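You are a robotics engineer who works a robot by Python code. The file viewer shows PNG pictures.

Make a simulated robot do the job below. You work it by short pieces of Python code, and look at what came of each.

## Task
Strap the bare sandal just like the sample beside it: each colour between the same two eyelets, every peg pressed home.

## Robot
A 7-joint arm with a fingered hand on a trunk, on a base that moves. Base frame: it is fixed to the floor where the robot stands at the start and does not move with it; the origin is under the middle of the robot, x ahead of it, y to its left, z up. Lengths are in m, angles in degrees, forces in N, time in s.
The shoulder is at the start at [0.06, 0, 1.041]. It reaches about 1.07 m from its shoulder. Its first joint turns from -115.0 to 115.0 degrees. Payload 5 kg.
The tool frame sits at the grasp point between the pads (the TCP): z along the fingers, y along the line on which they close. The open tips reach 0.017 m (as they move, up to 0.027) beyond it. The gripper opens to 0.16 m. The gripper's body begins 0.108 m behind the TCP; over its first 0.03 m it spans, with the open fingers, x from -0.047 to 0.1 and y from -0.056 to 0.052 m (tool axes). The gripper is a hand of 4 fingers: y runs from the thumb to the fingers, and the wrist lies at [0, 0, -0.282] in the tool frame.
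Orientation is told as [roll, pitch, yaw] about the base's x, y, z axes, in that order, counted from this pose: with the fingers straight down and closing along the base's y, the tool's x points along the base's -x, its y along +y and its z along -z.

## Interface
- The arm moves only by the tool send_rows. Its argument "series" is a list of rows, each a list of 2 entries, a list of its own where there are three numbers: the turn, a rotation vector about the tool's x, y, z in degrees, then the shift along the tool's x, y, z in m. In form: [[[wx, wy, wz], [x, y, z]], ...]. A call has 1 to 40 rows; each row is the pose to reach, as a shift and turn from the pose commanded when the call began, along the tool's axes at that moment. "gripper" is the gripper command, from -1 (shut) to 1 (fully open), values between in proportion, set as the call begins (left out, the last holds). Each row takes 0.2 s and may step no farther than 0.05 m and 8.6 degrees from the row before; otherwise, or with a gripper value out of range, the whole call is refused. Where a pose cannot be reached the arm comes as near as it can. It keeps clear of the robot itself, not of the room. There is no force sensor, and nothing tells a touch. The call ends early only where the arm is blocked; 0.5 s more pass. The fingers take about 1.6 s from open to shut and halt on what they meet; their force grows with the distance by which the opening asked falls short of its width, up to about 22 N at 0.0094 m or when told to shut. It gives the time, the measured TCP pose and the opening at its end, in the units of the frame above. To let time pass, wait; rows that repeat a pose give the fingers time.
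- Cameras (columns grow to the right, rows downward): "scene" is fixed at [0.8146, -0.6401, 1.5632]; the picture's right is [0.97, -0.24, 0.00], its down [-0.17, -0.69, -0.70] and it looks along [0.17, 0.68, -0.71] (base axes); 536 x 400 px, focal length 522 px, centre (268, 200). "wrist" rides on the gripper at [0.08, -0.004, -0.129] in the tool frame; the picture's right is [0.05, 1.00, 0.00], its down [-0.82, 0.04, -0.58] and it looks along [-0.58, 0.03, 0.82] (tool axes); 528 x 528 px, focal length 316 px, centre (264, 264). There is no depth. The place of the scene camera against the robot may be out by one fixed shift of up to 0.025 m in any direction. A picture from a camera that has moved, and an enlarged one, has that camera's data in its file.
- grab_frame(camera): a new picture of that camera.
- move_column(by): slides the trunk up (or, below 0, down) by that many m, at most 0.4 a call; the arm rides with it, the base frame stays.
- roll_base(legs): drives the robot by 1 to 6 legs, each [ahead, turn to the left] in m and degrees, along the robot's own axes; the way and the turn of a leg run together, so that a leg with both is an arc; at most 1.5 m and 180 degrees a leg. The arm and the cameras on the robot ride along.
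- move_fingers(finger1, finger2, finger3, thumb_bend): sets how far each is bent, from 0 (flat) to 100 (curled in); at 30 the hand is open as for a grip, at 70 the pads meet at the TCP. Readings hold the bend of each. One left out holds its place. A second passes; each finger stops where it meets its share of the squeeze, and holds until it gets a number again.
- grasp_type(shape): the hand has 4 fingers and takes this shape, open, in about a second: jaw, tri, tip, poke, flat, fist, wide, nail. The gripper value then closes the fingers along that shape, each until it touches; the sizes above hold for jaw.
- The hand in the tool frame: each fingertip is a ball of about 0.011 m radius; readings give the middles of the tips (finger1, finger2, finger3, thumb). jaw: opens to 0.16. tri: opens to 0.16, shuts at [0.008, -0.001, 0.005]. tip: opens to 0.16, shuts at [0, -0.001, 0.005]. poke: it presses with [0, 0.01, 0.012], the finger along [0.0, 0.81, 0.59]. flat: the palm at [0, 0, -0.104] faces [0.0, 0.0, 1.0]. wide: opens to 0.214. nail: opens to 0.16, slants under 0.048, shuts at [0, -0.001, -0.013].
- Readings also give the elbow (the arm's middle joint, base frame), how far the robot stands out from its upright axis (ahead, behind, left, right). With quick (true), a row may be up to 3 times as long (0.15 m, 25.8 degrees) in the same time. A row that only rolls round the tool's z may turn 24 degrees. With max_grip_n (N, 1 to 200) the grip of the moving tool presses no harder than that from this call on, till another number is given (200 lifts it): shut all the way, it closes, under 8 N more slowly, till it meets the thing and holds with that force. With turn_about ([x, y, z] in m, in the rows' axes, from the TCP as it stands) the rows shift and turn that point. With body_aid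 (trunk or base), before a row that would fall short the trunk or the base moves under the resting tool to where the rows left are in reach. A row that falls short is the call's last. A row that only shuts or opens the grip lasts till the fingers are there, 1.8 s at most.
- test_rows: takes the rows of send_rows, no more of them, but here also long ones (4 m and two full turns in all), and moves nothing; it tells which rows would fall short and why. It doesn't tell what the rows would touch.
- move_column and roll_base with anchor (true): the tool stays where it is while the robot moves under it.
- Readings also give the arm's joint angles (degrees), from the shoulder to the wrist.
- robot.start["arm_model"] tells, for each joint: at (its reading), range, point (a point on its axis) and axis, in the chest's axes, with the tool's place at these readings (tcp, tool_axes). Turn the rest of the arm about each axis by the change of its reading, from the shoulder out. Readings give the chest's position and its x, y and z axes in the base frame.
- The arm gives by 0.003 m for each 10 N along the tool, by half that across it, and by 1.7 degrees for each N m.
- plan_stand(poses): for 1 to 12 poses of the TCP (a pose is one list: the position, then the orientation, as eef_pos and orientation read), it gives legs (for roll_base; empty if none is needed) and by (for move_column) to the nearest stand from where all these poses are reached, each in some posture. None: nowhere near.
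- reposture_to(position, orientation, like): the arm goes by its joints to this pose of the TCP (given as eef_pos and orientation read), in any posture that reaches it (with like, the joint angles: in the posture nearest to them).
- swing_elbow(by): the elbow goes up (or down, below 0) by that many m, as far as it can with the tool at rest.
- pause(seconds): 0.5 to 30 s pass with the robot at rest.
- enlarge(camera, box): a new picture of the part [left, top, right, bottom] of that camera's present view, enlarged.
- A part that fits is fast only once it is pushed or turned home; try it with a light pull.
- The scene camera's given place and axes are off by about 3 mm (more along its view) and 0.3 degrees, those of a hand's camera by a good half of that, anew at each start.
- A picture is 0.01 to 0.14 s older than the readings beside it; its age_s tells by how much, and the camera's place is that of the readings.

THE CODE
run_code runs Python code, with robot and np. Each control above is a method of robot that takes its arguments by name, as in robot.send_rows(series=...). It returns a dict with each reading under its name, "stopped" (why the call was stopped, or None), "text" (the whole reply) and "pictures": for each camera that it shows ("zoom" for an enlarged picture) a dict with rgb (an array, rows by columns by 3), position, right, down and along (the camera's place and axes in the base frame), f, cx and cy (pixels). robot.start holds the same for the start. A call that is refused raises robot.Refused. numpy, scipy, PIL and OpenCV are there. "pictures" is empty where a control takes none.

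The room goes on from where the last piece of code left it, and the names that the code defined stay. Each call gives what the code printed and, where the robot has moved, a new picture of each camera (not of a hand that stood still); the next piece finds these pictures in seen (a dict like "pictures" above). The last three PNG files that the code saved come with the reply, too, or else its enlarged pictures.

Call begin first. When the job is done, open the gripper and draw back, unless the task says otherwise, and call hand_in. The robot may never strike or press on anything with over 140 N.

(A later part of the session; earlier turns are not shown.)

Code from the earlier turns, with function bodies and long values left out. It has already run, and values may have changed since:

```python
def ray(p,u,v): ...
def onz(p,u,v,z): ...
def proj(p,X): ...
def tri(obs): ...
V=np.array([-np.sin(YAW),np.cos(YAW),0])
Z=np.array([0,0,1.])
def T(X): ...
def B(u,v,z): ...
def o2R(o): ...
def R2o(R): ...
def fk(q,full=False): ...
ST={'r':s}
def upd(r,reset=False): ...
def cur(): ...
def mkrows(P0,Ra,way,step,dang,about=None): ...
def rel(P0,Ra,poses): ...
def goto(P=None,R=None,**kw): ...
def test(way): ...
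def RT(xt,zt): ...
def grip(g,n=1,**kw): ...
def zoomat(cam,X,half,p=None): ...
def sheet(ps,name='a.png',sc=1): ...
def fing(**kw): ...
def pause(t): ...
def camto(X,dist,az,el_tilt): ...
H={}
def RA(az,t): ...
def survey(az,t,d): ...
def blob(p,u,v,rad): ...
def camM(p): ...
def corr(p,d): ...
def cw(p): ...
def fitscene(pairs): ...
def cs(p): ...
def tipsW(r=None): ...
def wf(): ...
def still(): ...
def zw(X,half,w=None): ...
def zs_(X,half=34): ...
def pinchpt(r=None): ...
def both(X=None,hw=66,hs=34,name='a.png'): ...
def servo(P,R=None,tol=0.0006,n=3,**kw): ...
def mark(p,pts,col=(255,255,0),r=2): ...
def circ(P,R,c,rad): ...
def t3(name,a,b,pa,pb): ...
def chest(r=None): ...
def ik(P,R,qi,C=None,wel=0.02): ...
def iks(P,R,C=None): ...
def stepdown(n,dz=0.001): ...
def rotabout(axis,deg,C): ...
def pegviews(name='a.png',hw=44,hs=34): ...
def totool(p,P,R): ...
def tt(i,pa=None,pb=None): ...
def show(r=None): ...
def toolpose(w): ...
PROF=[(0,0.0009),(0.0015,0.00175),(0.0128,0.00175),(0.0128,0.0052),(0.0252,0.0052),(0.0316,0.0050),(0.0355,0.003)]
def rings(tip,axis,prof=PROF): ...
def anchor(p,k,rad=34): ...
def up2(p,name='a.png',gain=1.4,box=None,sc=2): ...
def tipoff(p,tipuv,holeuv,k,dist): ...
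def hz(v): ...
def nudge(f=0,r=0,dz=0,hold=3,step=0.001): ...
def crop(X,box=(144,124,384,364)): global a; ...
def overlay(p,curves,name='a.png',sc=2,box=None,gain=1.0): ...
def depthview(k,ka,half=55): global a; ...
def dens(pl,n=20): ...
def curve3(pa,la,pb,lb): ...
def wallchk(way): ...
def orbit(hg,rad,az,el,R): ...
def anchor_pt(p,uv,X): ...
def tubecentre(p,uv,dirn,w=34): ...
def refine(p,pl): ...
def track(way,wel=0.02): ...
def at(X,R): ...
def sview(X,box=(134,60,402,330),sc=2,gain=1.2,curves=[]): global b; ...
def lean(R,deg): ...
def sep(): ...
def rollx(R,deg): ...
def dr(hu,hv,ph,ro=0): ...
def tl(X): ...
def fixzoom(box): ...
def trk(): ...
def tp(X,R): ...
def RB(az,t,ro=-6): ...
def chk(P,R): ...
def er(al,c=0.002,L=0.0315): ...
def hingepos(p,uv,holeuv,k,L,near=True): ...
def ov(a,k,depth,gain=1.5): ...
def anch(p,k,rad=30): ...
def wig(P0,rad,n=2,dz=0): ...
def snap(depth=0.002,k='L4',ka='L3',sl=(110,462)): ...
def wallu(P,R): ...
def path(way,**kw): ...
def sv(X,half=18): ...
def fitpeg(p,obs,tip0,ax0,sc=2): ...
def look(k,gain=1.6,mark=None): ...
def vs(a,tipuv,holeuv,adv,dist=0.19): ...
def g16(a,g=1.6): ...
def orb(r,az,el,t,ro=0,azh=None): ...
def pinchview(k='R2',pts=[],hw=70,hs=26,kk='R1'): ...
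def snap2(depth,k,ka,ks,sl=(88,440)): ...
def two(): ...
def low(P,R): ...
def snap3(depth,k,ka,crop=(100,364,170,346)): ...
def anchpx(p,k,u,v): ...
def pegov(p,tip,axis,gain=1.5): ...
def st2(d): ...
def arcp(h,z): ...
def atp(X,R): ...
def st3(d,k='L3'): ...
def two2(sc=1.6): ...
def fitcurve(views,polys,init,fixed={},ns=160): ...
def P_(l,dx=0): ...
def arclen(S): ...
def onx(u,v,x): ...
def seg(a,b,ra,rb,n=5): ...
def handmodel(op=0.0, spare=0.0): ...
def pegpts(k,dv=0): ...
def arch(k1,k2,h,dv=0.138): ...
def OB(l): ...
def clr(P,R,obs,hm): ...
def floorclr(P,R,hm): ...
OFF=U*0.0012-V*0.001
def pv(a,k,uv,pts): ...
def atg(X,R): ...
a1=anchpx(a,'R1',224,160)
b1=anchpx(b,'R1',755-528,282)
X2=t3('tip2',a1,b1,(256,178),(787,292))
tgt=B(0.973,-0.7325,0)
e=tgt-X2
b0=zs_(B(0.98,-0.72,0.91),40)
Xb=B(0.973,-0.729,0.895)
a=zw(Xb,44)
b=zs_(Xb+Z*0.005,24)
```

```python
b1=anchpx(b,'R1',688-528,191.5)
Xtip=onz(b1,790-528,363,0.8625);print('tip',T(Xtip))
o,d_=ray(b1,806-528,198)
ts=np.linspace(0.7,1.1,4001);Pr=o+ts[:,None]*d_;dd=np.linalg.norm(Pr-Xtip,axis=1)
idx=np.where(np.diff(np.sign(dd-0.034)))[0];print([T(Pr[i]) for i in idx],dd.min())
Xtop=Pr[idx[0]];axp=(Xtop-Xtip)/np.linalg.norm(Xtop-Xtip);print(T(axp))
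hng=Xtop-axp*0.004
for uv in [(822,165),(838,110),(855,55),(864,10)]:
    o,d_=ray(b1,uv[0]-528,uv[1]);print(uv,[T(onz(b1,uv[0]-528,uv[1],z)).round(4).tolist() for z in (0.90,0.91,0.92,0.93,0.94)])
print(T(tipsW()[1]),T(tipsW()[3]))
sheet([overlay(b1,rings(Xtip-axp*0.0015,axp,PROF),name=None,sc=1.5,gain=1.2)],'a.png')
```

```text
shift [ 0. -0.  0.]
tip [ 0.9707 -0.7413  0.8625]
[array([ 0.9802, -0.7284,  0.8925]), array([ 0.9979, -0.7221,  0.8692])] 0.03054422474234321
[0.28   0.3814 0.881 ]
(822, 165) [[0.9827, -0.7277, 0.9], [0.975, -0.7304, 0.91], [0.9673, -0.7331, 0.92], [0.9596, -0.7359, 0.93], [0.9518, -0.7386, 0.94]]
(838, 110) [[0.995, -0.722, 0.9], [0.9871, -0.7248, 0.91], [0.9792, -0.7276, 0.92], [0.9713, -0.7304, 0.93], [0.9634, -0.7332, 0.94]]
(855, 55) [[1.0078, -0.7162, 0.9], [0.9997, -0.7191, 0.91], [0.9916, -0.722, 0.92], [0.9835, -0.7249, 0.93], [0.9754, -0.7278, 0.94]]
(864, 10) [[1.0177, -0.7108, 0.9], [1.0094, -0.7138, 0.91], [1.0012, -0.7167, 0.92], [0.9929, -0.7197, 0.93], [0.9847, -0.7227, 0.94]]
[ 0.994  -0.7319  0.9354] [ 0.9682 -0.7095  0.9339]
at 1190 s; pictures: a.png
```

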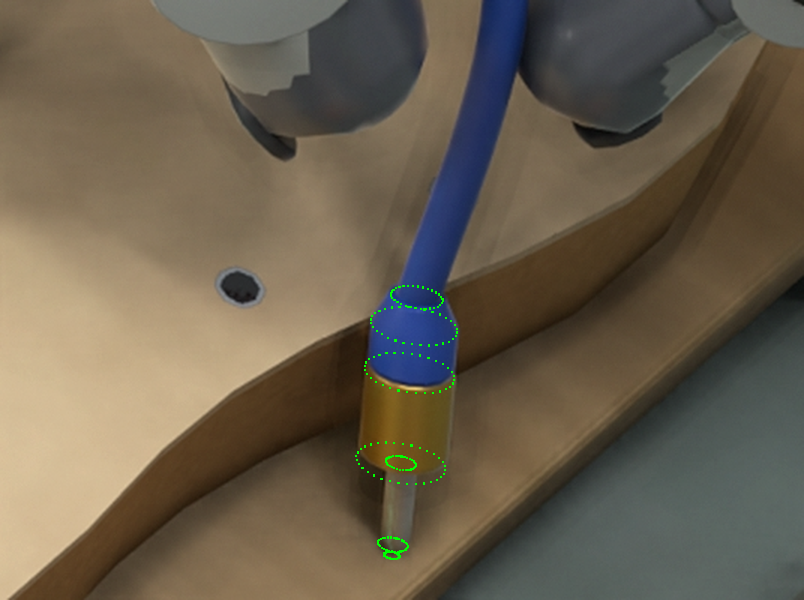

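```python
Rg=RB(58,-8,-4)
GPo=np.array([0,-0.0009,0.0053])
def ato(X,R): return X-R@GPo+OFF*0.5,R
goto(*ato(B(0.9815,-0.724,0.924),RB(53,-12,-4)),step=0.002,dang=1.5,hold=1,quiet=True)
goto(*ato(B(0.9815,-0.7265,0.912),Rg),step=0.002,dang=1.5,hold=3)
Xb=B(0.98,-0.728,0.90)
a=zw(Xb,56);b=zs_(Xb,24)
sheet([g16(a,1.6),g16(b,1.3)],'a.png');print(proj(a,H['R2']),proj(a,H['R1']),proj(b,H['R1']),T(pinchpt()))
```

```text
t 1194.0 uvz [ 0.9821 -0.7259  0.9165] ori [4.1, -7.8, -97.5] gap 0.0106 stop None q [-14.5, 50.4, -38.6, 88.9, 11.3, 58.1, -13.9] | cmd-meas [ 0.8535 -0.7212  0.7978] 0.22
    elbow [ 0.698  -0.5059  1.403 ]
[375.5708  87.9378] [ 96.1085 162.7225] [143.3343 216.5251] [ 0.9812 -0.7263  0.9112]
at 1194 s; pictures: scene, wrist, a.png
```

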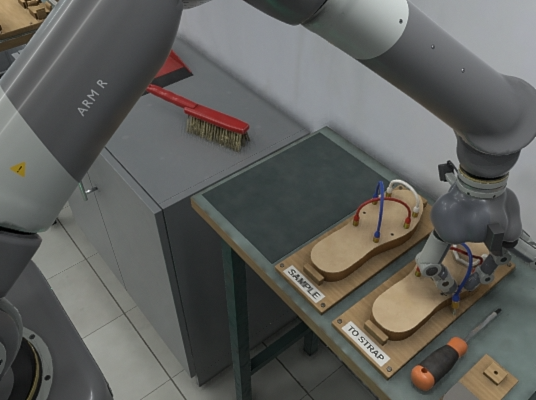

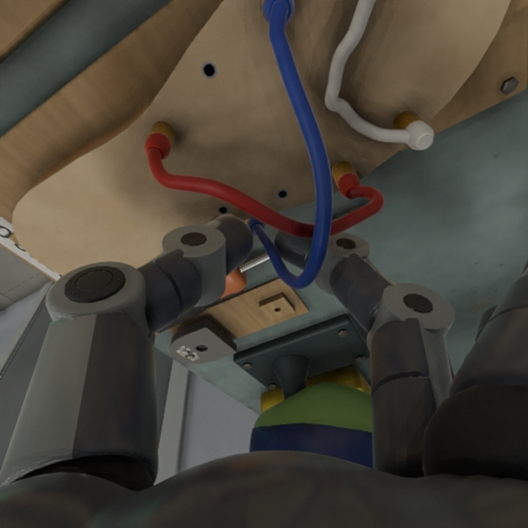

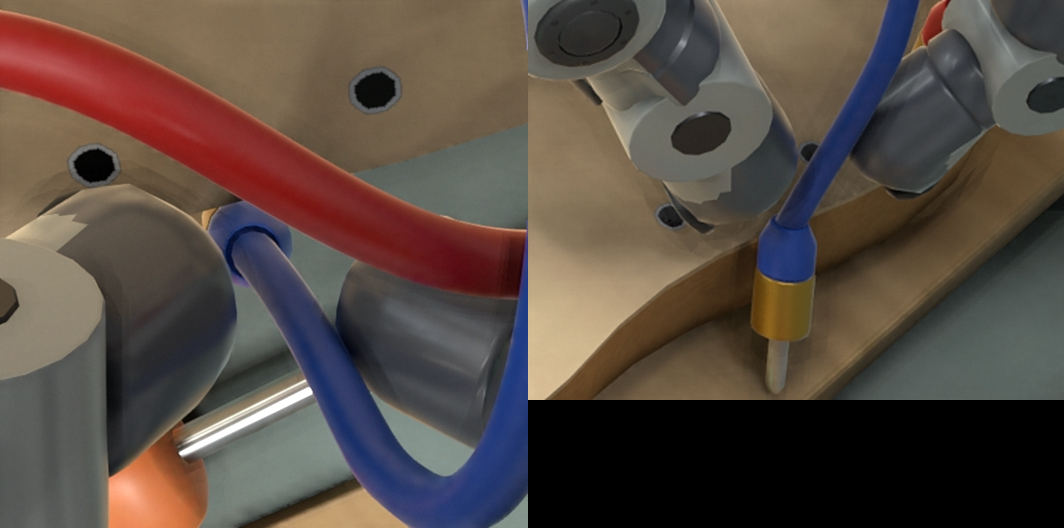

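```python
a1=anchpx(a,'R1',94,164.5);b1=anchpx(b,'R1',671-528,216.5);sh=a1['position']-a['position']
Xtop=t3('top',a1,b1,(252,252),(792,222))
pw=P_([(265,267),(290,300),(315,345),(338,395),(362,445),(400,488),(440,503)])
ps_=P_([(800,203),(822,168),(845,133),(872,88),(893,45),(902,10)],528)
init=[T(Xtop),T(Xtop)+[0.001,-0.002,0.013],T(Xtop)+[0.003,-0.003,0.026],T(Xtop)+[0.008,-0.002,0.04],T(Xtop)+[0.016,0.002,0.053]]
S2=fitcurve([a1,b1],[pw,ps_],[B(*x) for x in init],{0:Xtop});s2=arclen(S2)
Pm,Rm=cur();pp=pinchpt()+sh
for s in (0,0.005,0.01,0.015,0.02,0.03): 
    i=np.searchsorted(s2,s);print(s,T(S2[i]),(Rm.T@(S2[i]-pp)*1000).round(1))
print(T(pp))
sheet([overlay(a1,[S2[::5]],name=None,sc=1,gain=1.5),overlay(b1,[S2[::5]],name=None,sc=1,gain=1.2)],'a.png')
```

```text
shift [0.4 0.1 0. ]
shift [ 0.1 -0.  -0. ]
top [ 0.9786 -0.7292  0.8952] [0.2058 0.2058]
rms 0.07350502520991616 len 0.058025036015584036
0 [ 0.9785 -0.7291  0.8952] [-1.9 -2.2 16.3]
0.005 [ 0.9805 -0.7288  0.9   ] [-1.2 -0.4 11.5]
0.01 [ 0.9821 -0.7287  0.9048] [-0.9  1.3  6.7]
0.015 [ 0.9835 -0.7288  0.9097] [-1.   2.8  1.9]
0.02 [ 0.9846 -0.729   0.9143] [-1.2  4.2 -2.7]
0.03 [ 0.9867 -0.7295  0.9242] [ -1.8   7.  -12.4]
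[ 0.9816 -0.7262  0.9112]
at 1194 s; pictures: a.png
```

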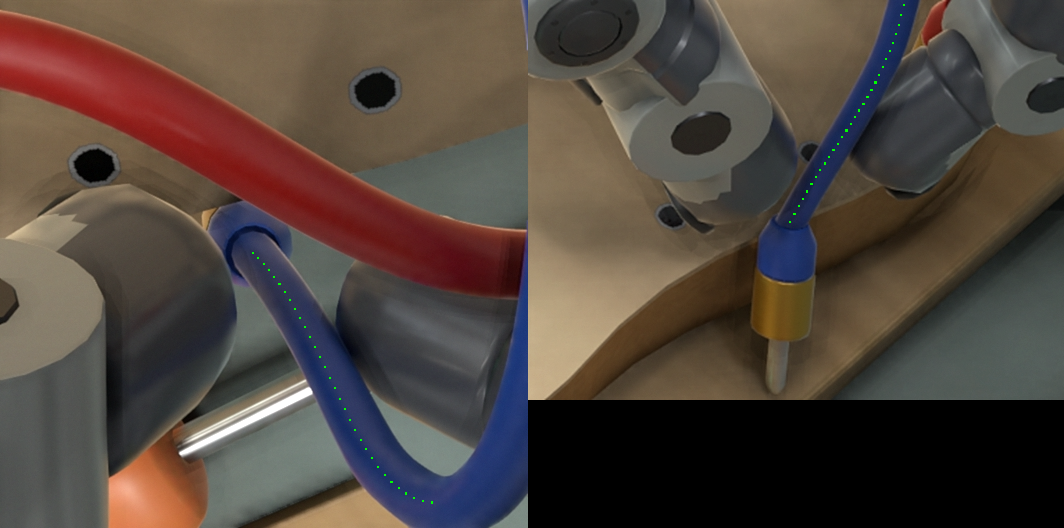

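```python
Rg=RB(58,-8,2)
Xc=ST['P']+ST['R']@GPo
dX=B(0.9808,-0.7289,0.9020)-pp
goto(Xc+dX-Rg@GPo,Rg,step=0.0015,dang=1,hold=3)
a=zw(Xb,56);b=zs_(Xb,24)
sheet([g16(a,1.6),g16(b,1.3)],'a.png');print(proj(a,H['R2']),proj(a,H['R1']),proj(b,H['R1']),T(pinchpt()),T(tipsW()[1]),T(tipsW()[3]))
```

```text
t 1196.1 uvz [ 0.9806 -0.7287  0.9067] ori [-2.2, -7.6, -97.5] gap 0.0106 stop None q [-10.5, 54.0, -36.8, 82.2, 8.1, 67.9, -16.8] | cmd-meas [ 1.9943 -0.9515  1.3086] 0.45
    elbow [ 0.7155 -0.5246  1.3802]
[393.6756  83.937 ] [ 97.6294 149.5858] [143.3343 216.5251] [ 0.9793 -0.7287  0.9015] [ 0.9938 -0.7378  0.9002] [ 0.9648 -0.7197  0.9028]
at 1196 s; pictures: scene, wrist, a.png
```

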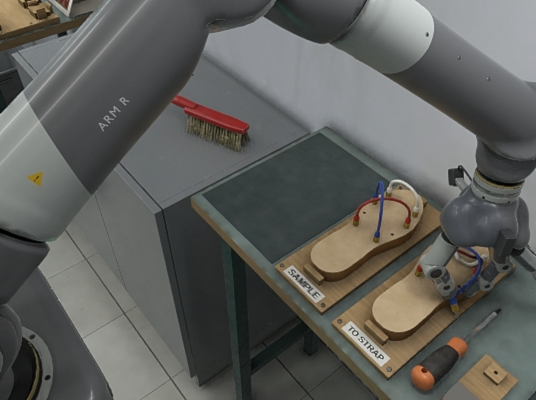

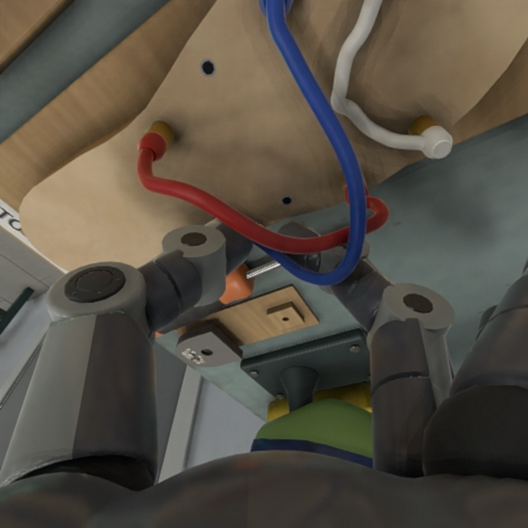

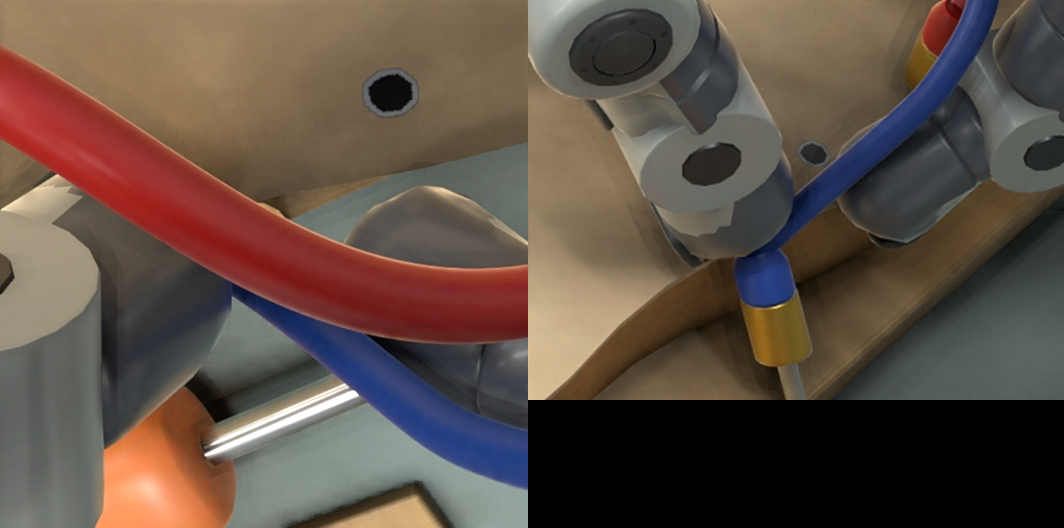

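```python
a1=anchpx(a,'R2',390,93);b1=anchpx(b,'R2',813-528,153);sh=a1['position']-a['position']
pw=P_([(240,300),(280,322),(325,352),(370,392),(410,425),(460,450),(520,460)])
ps_=P_([(775,245),(800,215),(830,187),(870,152),(910,115),(945,75),(970,35),(982,5)],528)
Xt0=onz(b1,765-528,255,0.891);print(T(Xt0))
init=[T(Xt0),T(Xt0)+[0.009,-0.003,0.010],T(Xt0)+[0.017,-0.005,0.021],T(Xt0)+[0.026,-0.005,0.032],T(Xt0)+[0.035,-0.001,0.044]]
S2=fitcurve([a1,b1],[pw,np.vstack([[[765-528,255]],ps_])],[B(*x) for x in init],{});s2=arclen(S2)
Pm,Rm=cur();pp=pinchpt()+sh
for s in (0,0.005,0.01,0.015,0.02,0.03): 
    i=np.searchsorted(s2,s);print(s,T(S2[i]),(Rm.T@(S2[i]-pp)*1000).round(1))
print(T(pp))
b2=zs_(Xb,44)
sheet([overlay(a1,[S2[::5]],name=None,sc=1,gain=1.5),overlay(b1,[S2[::5]],name=None,sc=1,gain=1.2),b2],'a.png')
```

```text
shift [0.8 0.8 0. ]
shift [-0.  -0.2  0. ]
[ 0.9721 -0.7298  0.891 ]
rms 0.09126706045958523 len 0.07036910674627884
0 [ 0.9638 -0.7316  0.8888] [ -9.9 -11.3  14.6]
0.005 [ 0.9678 -0.7308  0.8917] [-7.6 -8.5 11.2]
0.01 [ 0.9718 -0.7305  0.8952] [-5.7 -5.4  7.4]
0.015 [ 0.9753 -0.7307  0.8985] [-4.5 -2.5  3.7]
0.02 [ 0.9788 -0.7312  0.9023] [-3.6  0.6 -0.3]
0.03 [ 0.9849 -0.7329  0.91  ] [-2.8  6.3 -8.5]
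[ 0.9801 -0.7279  0.9015]
at 1196 s; pictures: a.png
```

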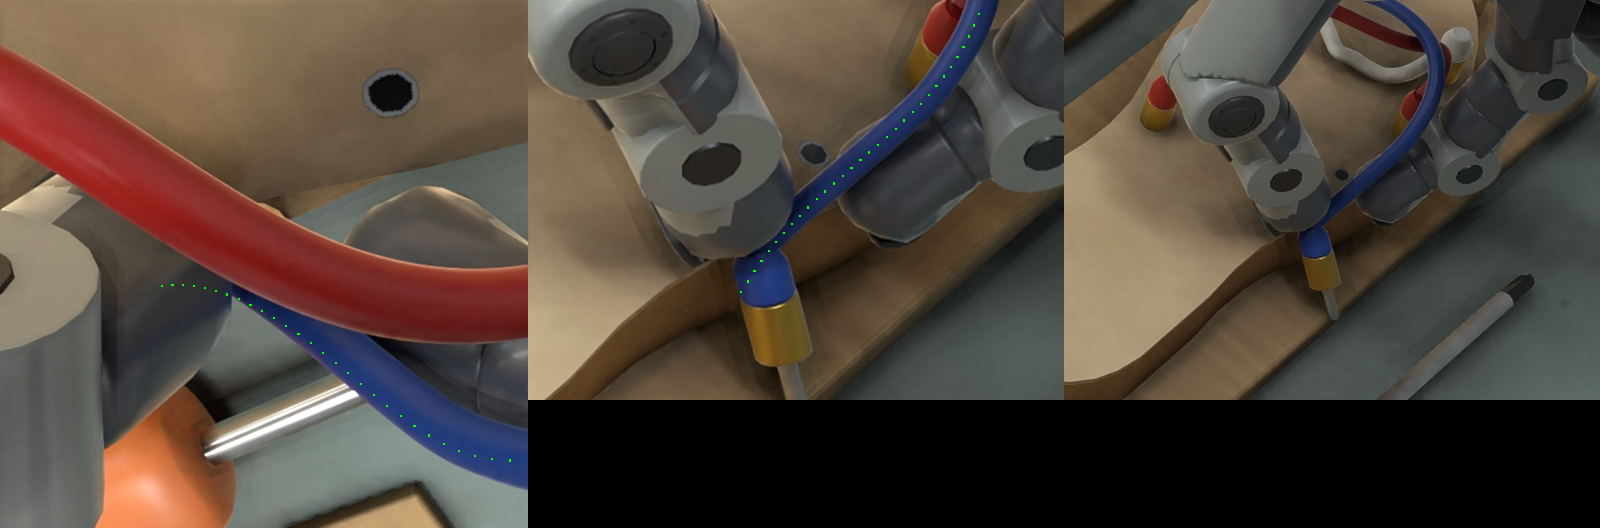

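```python
Xc=ST['P']+ST['R']@GPo+ST['R']@np.array([-0.0042,-0.002,0.0022])
Rg=RB(58,-8,9)
goto(Xc-Rg@GPo,Rg,step=0.001,dang=1,hold=3)
print(T(tipsW()[1]),T(tipsW()[3]))
b0=zs_(Xb,24)
grip(-1,6,max_grip_n=6)
a=zw(Xb,56);b=zs_(Xb,24)
sheet([g16(a,1.6),g16(b0,1.3),g16(b,1.3)],'a.png');print(sep(),T(pinchpt()))
```

```text
t 1198.2 uvz [ 0.9785 -0.7307  0.9047] ori [-9.3, -8.1, -97.5] gap 0.0105 stop None q [-6.6, 57.8, -35.4, 74.1, 3.1, 80.7, -20.4] | cmd-meas [ 0.5185 -1.9853  1.6153] 0.32
    elbow [ 0.7304 -0.5454  1.36  ]
[ 0.9907 -0.7396  0.8963] [ 0.9626 -0.7212  0.903 ]
grip -1 gap 0.0 bend [20.0, 69.0, 22.0, 70.0] tips [[0.0305, 0.103, 0.0004], [0.0003, 0.012, 0.0076], [-0.0305, 0.1016, 0.0008], [0.0002, -0.0125, 0.006]] None
24.6 [ 0.977  -0.7304  0.8981]
at 1200 s; pictures: scene, wrist, a.png
```

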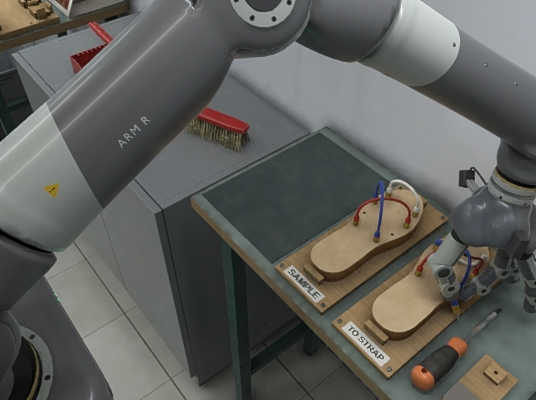

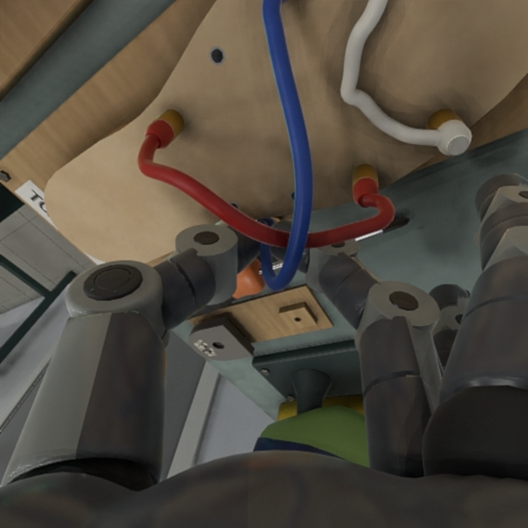

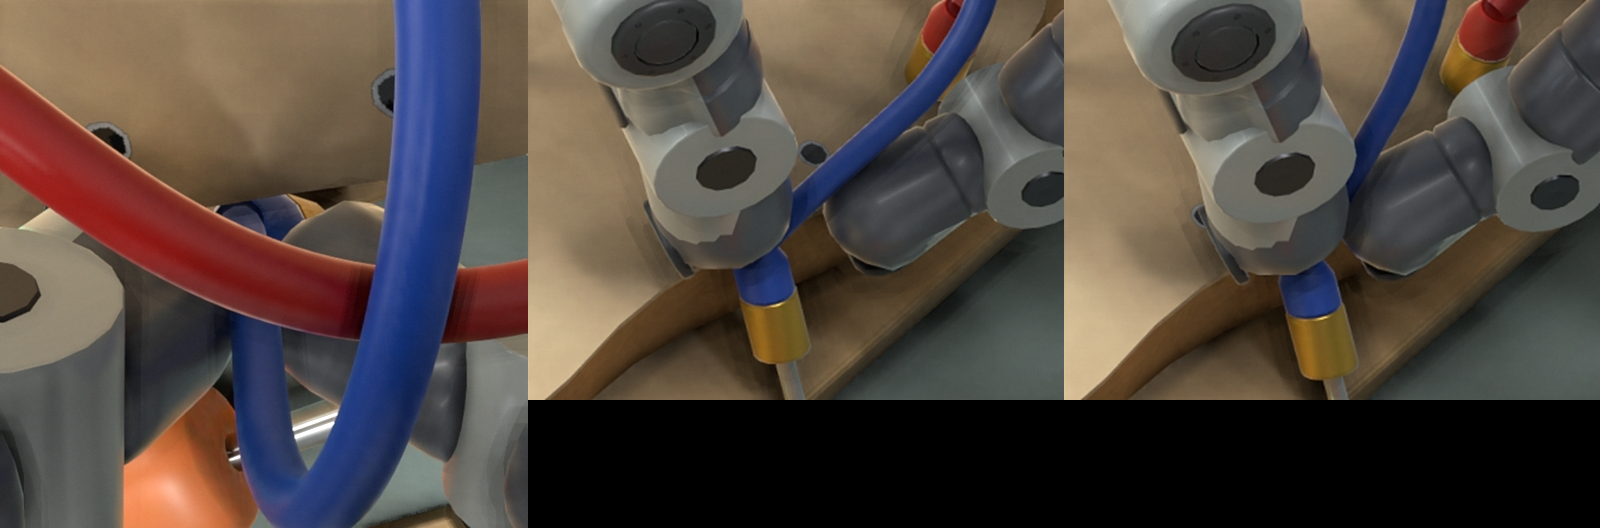

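```python
grip(-1,2,max_grip_n=12)
Xc=ST['P']+ST['R']@GPo
goto(Xc+Z*0.010-V*0.001-ST['R']@GPo,step=0.002,hold=1,quiet=True)
Rg=RB(54,-10,-3)
goto(Xc+Z*0.040-V*0.001-Rg@GPo,Rg,step=0.003,dang=1.5,hold=4)
Xb=pinchpt()-Z*0.02
a=zw(Xb,56);b=zs_(Xb,26)
sheet([g16(a,1.6),g16(b,1.3)],'a.png');print(sep(),T(pinchpt()),proj(a,H['R1']),proj(a,H['R2']))
```

```text
grip -1 gap 0.0 bend [26.0, 69.0, 27.0, 70.0] tips [[0.0304, 0.0962, 0.0045], [0.0005, 0.0107, 0.0073], [-0.03, 0.0952, 0.004], [-0.0001, -0.0134, 0.0054]] None
t 1205.7 uvz [ 0.9764 -0.7316  0.9464] ori [2.6, -9.8, -101.5] gap 0.0 stop None q [-15.2, 49.6, -40.8, 86.2, 6.3, 65.5, -10.7] | cmd-meas [ 1.8035 -1.3663  0.1296] 0.45
    elbow [ 0.6954 -0.5033  1.4095]
24.2 [ 0.975  -0.7317  0.9401] [123.1505  42.8864] [374.6449 -43.9359]
at 1206 s; pictures: scene, wrist, a.png
```

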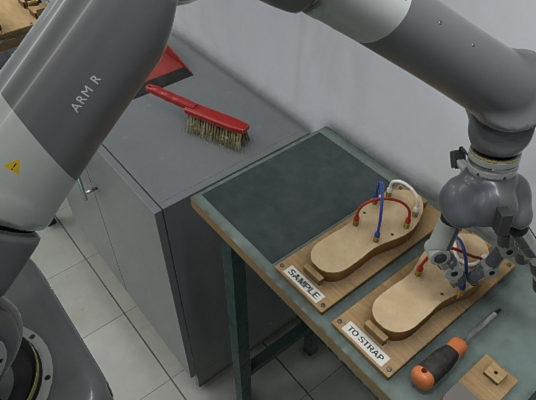

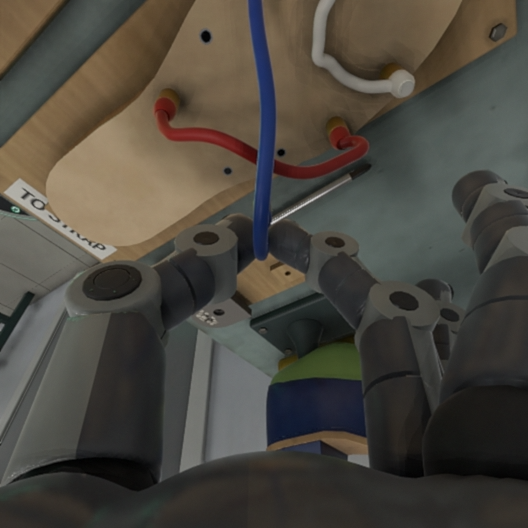

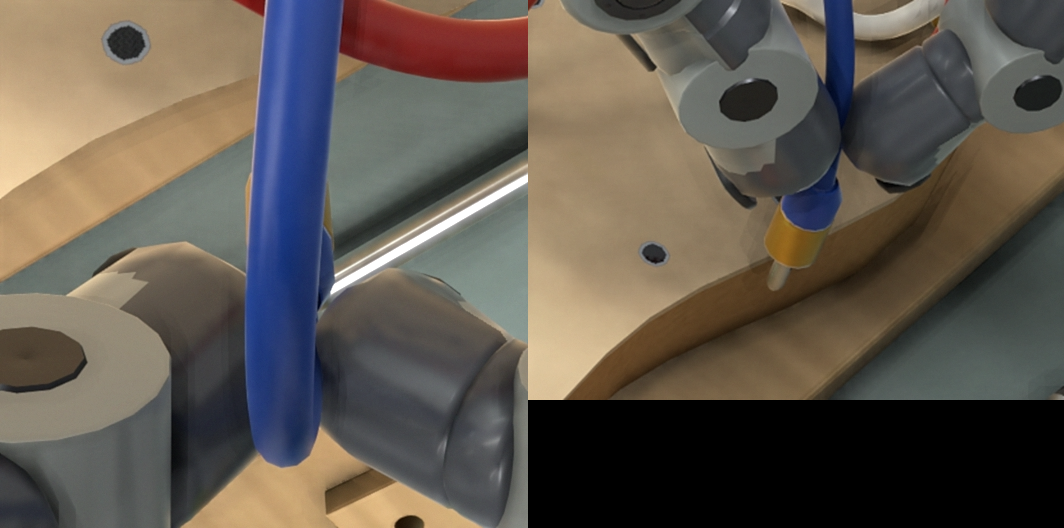

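```python
b1=anchpx(b,'R1',654-528,254)
print([T(onz(b1,776-528,286,z)).round(4).tolist() for z in (0.893,0.896,0.899)],[T(onz(b1,822-528,188,z)).round(4).tolist() for z in (0.927,0.930,0.933)])
Rg=RB(66,-8,-4)
goto(B(0.9665,-0.7155,0.9405)-Rg@GPo,Rg,step=0.002,dang=1.5,hold=5)
Xb=H['R1']+Z*0.018
a=zw(Xb,50);b=zs_(Xb,22)
sheet([g16(a,1.6),g16(b,1.3)],'a.png');print(sep(),T(pinchpt()),proj(a,H['R1']),proj(a,H['R2']))
```

```text
shift [0.1 0.  0. ]
[[0.9768, -0.7339, 0.893], [0.9746, -0.7347, 0.896], [0.9723, -0.7355, 0.899]] [[0.9764, -0.7344, 0.927], [0.974, -0.7352, 0.93], [0.9716, -0.736, 0.933]]
t 1209.0 uvz [ 0.9668 -0.7132  0.9462] ori [3.8, -7.9, -89.8] gap 0.0 stop None q [-15.7, 44.4, -37.3, 93.7, 7.5, 56.4, -18.5] | cmd-meas [ 0.5112 -1.8013 -0.4022] 0.4
    elbow [ 0.6739 -0.5053  1.4346]
24.2 [ 0.9656 -0.7135  0.9398] [257.7356 183.1685] [542.0879 141.8865]
at 1209 s; pictures: scene, wrist, a.png
```

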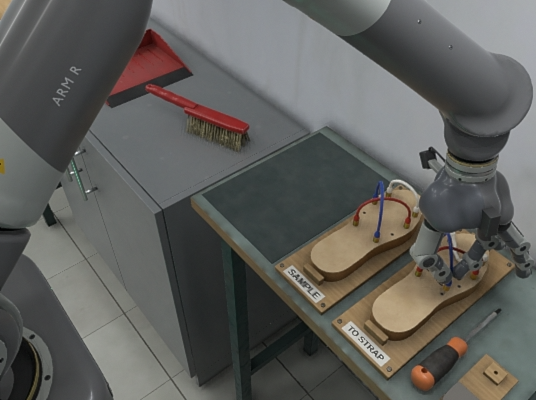

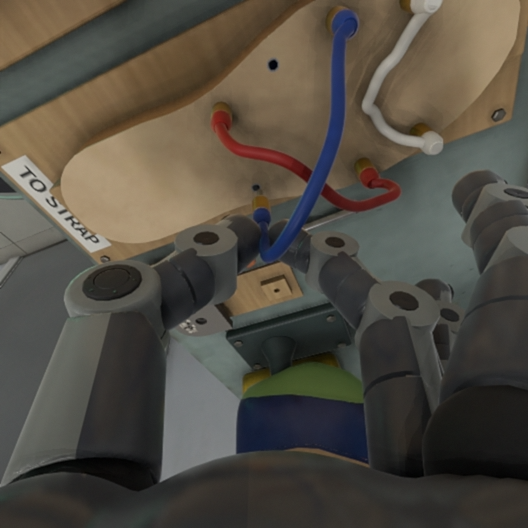

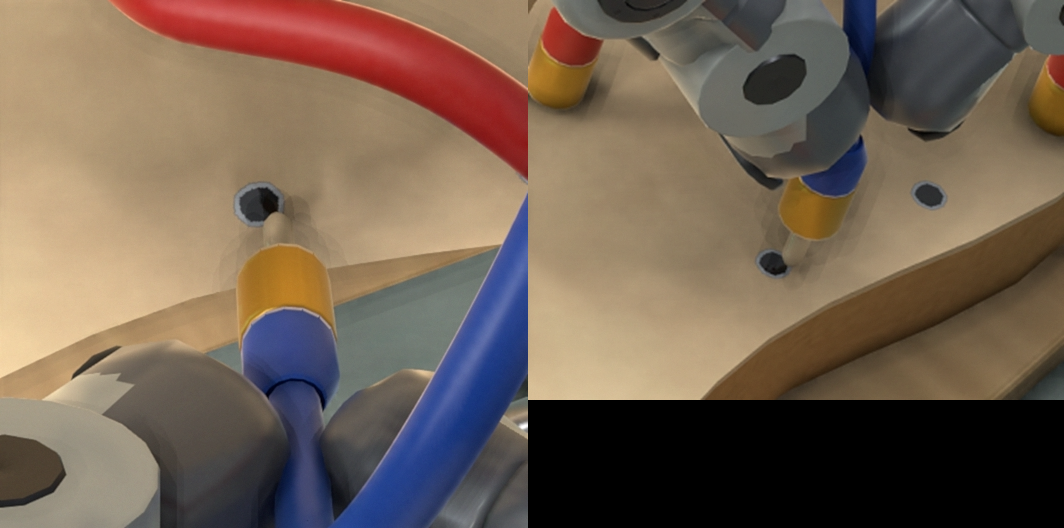

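```python
a1=anchpx(a,'R1',259,205);b1=anchpx(b,'R1',773-528,264);sh=a1['position']-a['position']
X2=t3('tip',a1,b1,(276,219),(790,260));Xm=t3('collar top',a1,b1,(288,350),(828,177));
print('tip-hole',T(X2-H['R1'])*1000)
ax=(Xm-X2)/np.linalg.norm(Xm-X2);print(T(ax),np.linalg.norm(Xm-X2))
pp=pinchpt()+sh;print('pinch',T(pp),'hinge',T(X2+ax*0.031),'hinge rel pinch (tool)',(cur()[1].T@(X2+ax*0.031-pp)*1000).round(1))
sheet([pegov(a1,X2-ax*0.0005,ax),pegov(b1,X2-ax*0.0005,ax,1.2)],'a.png')
```

```text
shift [0.9 2.7 0. ]
shift [ 0.2  0.  -0. ]
tip [ 0.9686 -0.7146  0.8906] [0.1493 0.1493]
collar top [ 0.9682 -0.7155  0.9158] [0.0083 0.0083]
tip-hole [ 1.534  -1.6701  1.6821]
[-0.0161 -0.033   0.9993] 0.02523708665648068
pinch [ 0.9666 -0.7108  0.9398] hinge [ 0.9681 -0.7156  0.9216] hinge rel pinch (tool) [-1.3  2.1 18.7]
at 1209 s; pictures: a.png
```

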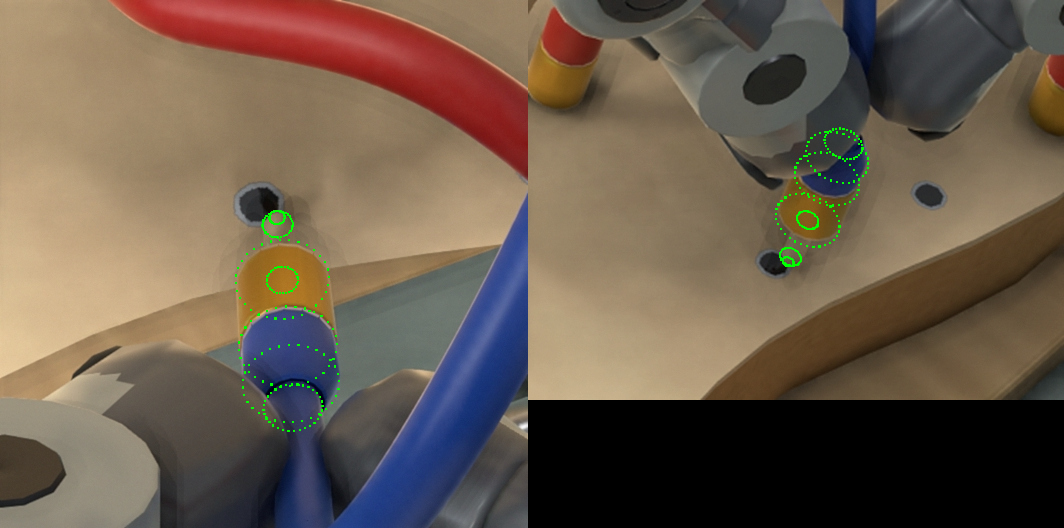

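```python
Xq=pinchpt()+Z*0.005
a=zw(Xq,60);b=zs_(Xq,26)
a['position']=a['position']+sh
b['position']=b['position']+(b1['position']-zs_(Xb,22)['position'])
tw=tipsW()+sh
cir=lambda p,C:[C+0.011*(p['right']*np.cos(t)+p['down']*np.sin(t)) for t in np.linspace(0,6.28,40)]
sheet([overlay(p,[cir(p,tw[1]),cir(p,tw[3]),[tw[1]+(tw[3]-tw[1])*s for s in np.linspace(0,1,20)]],name=None,sc=1.4,gain=g) for p,g in ((a,1.6),(b,1.3))],'a.png')
```

```text
at 1209 s; pictures: a.png
```

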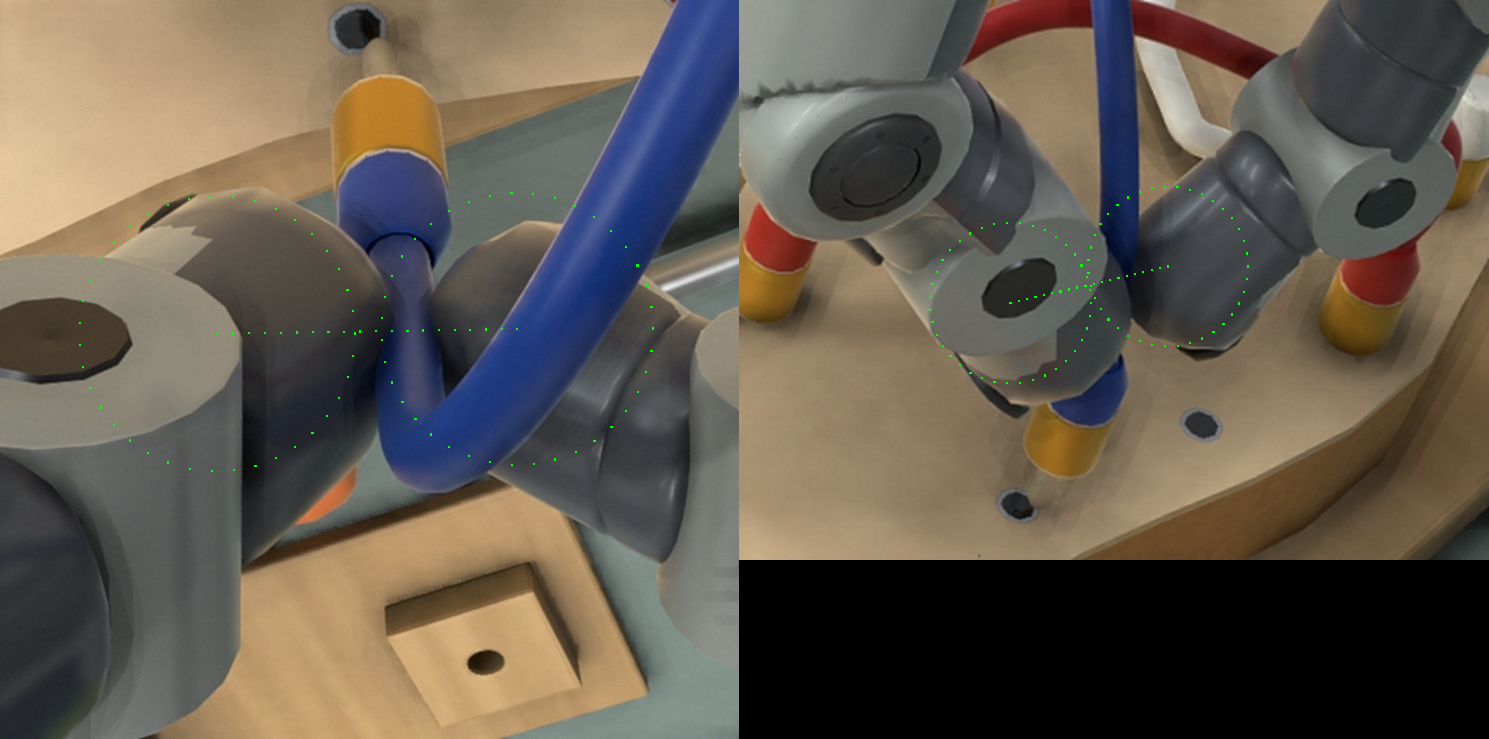

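```python
hg=ST['P']+(X2+ax*0.031-sh-cur()[0])   # hinge in command frame
Rn=RB(66,3,-4);dR=Rn@ST['R'].T
e=X2-H['R1'];e[2]=0
goto(hg+dR@(ST['P']-hg)-e+Z*0.001,Rn,step=0.001,dang=1,hold=6)
a=zw(Xb,50);b=zs_(Xb,22)
sheet([g16(a,1.6),g16(b,1.3)],'a.png');print(sep(),T(pinchpt()))
```

```text
t 1212.5 uvz [ 0.9621 -0.716   0.9482] ori [4.1, 3.1, -89.6] gap 0.0 stop None q [-7.3, 40.4, -31.9, 96.8, 17.1, 55.0, -29.5] | cmd-meas [ 1.722  -1.6843 -0.9931] 0.18
    elbow [ 0.6653 -0.5469  1.4489]
24.2 [ 0.9615 -0.7152  0.9418]
at 1213 s; pictures: scene, wrist, a.png
```

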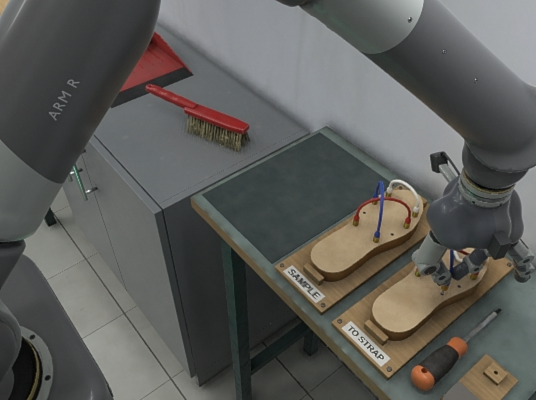

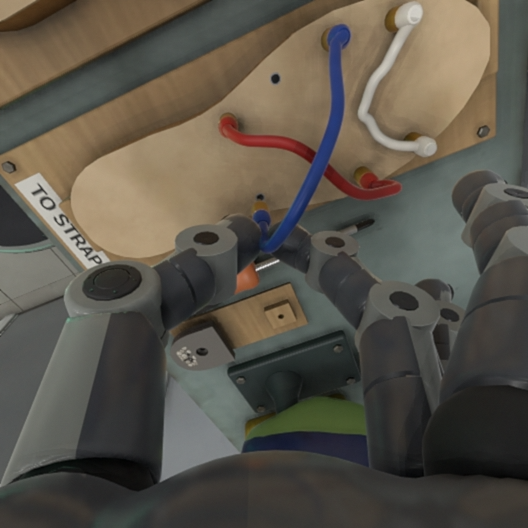

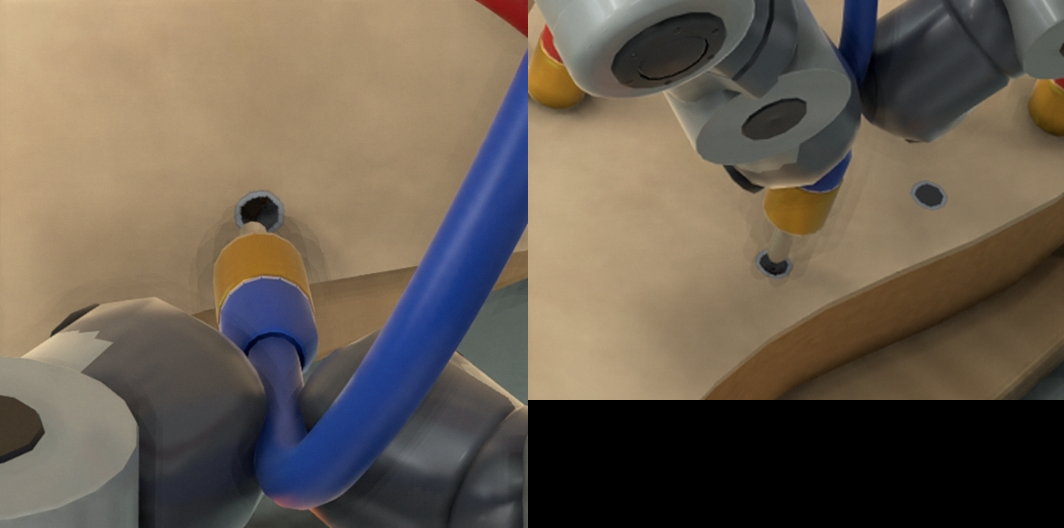

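```python
a1=anchpx(a,'R1',260,213);b1=anchpx(b,'R1',773-528,264);sh=a1['position']-a['position']
X2=t3('tip',a1,b1,(253,230),(778,256))
e=X2-H['R1'];print('tip-hole',T(e)*1000);e[2]=0
c=proj(cw(wf()),Xb);bx=[int(c[0])-50,int(c[1])-50,int(c[0])+50,int(c[1])+50]
ims=[];ims2=[]
def st4(d):
    goto(ST['P']+d,step=0.0007,hold=3,quiet=True);print(T(cur()[0]),'lag',round((ST['r']['eef_pos'][2]-ST['P'][2])*1000,1),sep())
    a=fixzoom(bx);b=zs_(Xb,22);ims.append(g16(a,1.4)[160:480,160:380]);ims2.append(g16(b,1.2)[60:310,160:380]);return a,b
st4(-e);a,b=st4(-Z*0.002);two2()
```

```text
shift [-0.2  1.   0. ]
shift [ 0.2  0.  -0. ]
tip [ 0.9659 -0.7134  0.8928] [0.2657 0.2657]
tip-hole [-1.0876 -0.4312  3.8566]
[ 0.9634 -0.715   0.947 ] lag -0.2 24.2
[ 0.964  -0.7153  0.9459] lag 0.7 24.2
at 1215 s; pictures: scene, wrist, a.png
```

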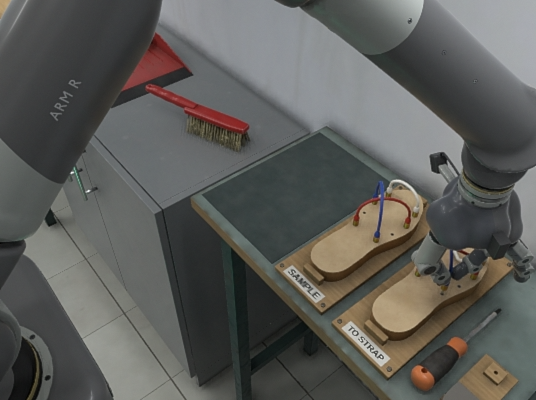

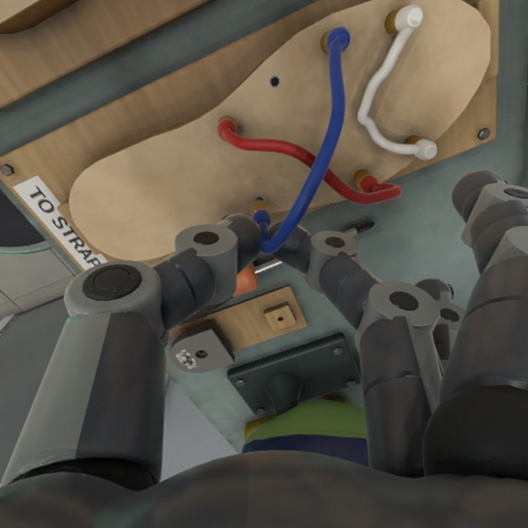

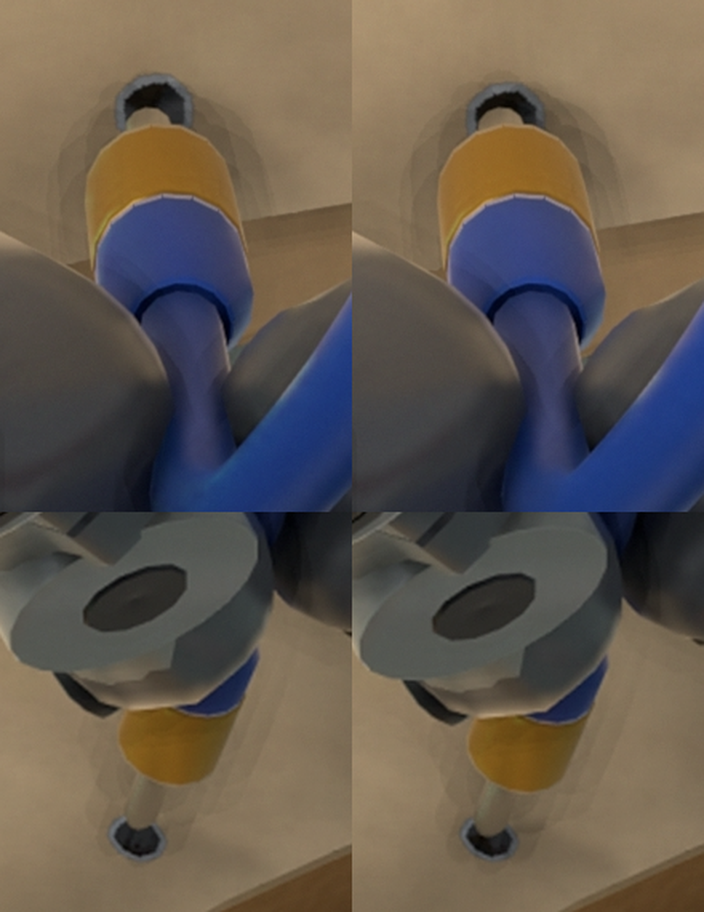

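```python
ims=[];ims2=[]
rt=hz(ST['R'][:,1]);fw=np.cross(Z,rt)
st4(-Z*0.002+rt*0.0002);st4(-Z*0.0015);st4(-Z*0.0015);a,b=st4(-Z*0.0012);two2()
```

```text
[ 0.9651 -0.7164  0.9413] lag -1.9 24.2
[ 0.965  -0.7161  0.9429] lag 1.2 24.2
[ 0.9634 -0.716   0.9397] lag -0.5 24.2
[ 0.9655 -0.715   0.9403] lag 1.3 24.2
at 1220 s; pictures: scene, wrist, a.png
```

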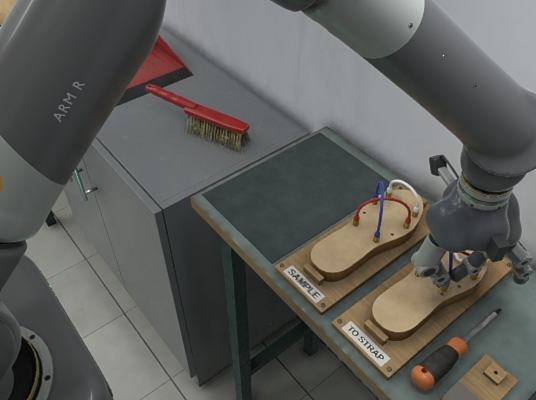

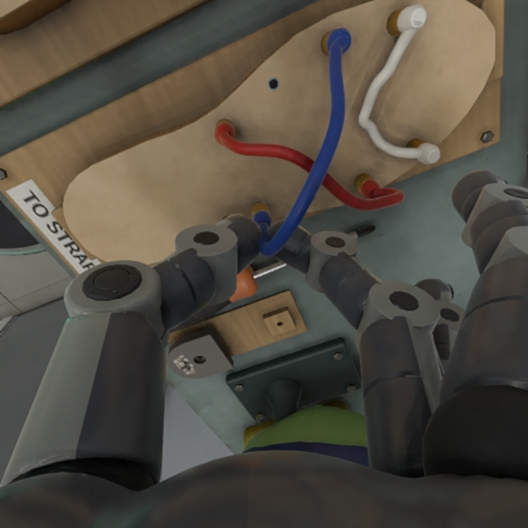

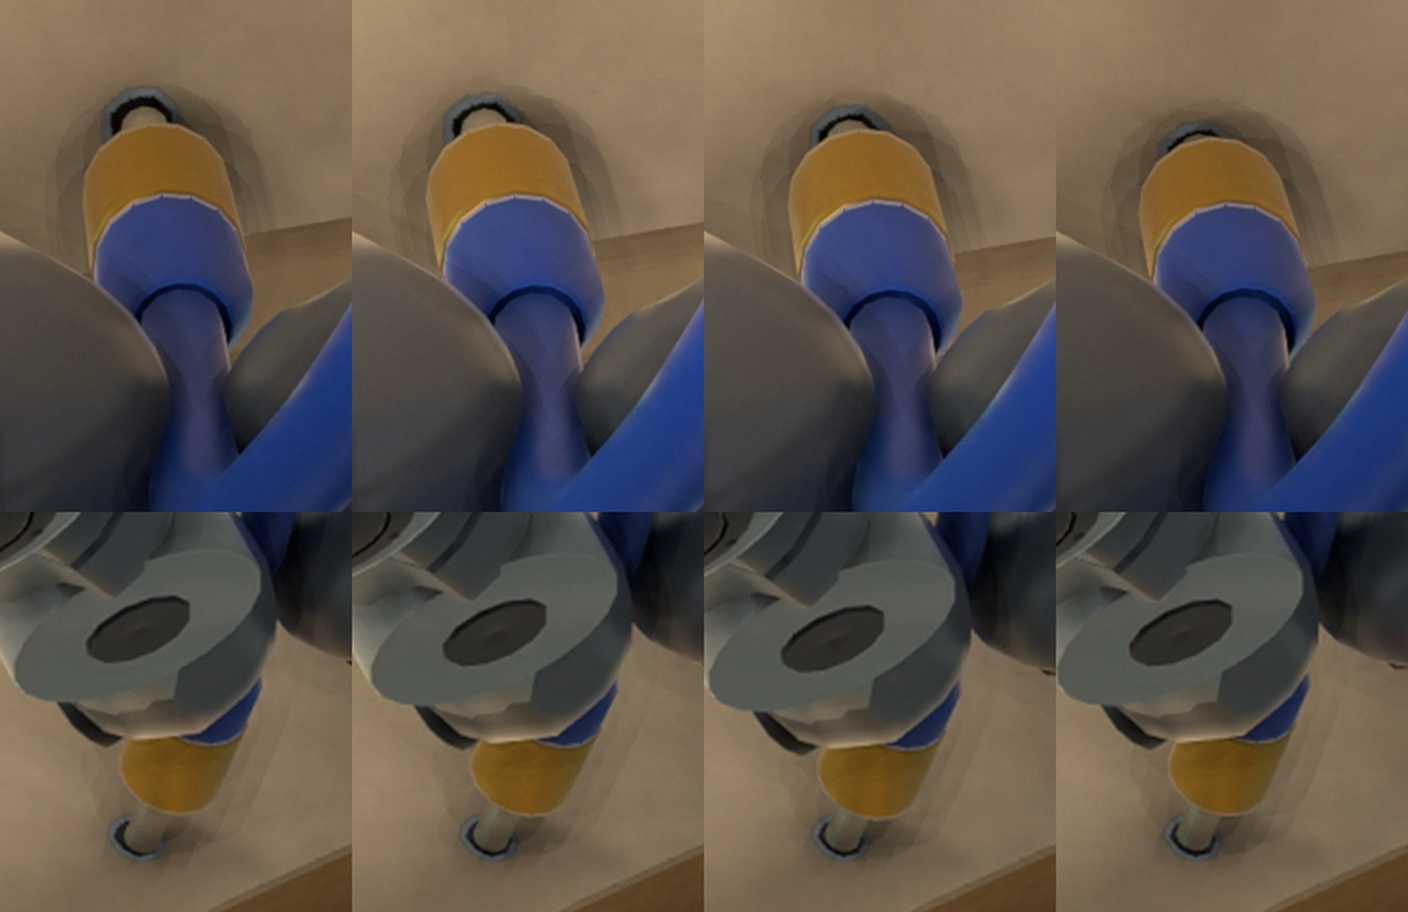

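```python
a=zw(Xb,44);b=zs_(Xb,16)
a1=dict(a);a1['position']=a['position']+sh
sheet([g16(a,1.5),g16(b,1.3)],'a.png');print(proj(a1,H['R1']),proj(b,H['R1']))
```

```text
[258.5745 199.2105] [237.3177 287.0522]
at 1220 s; pictures: a.png
```

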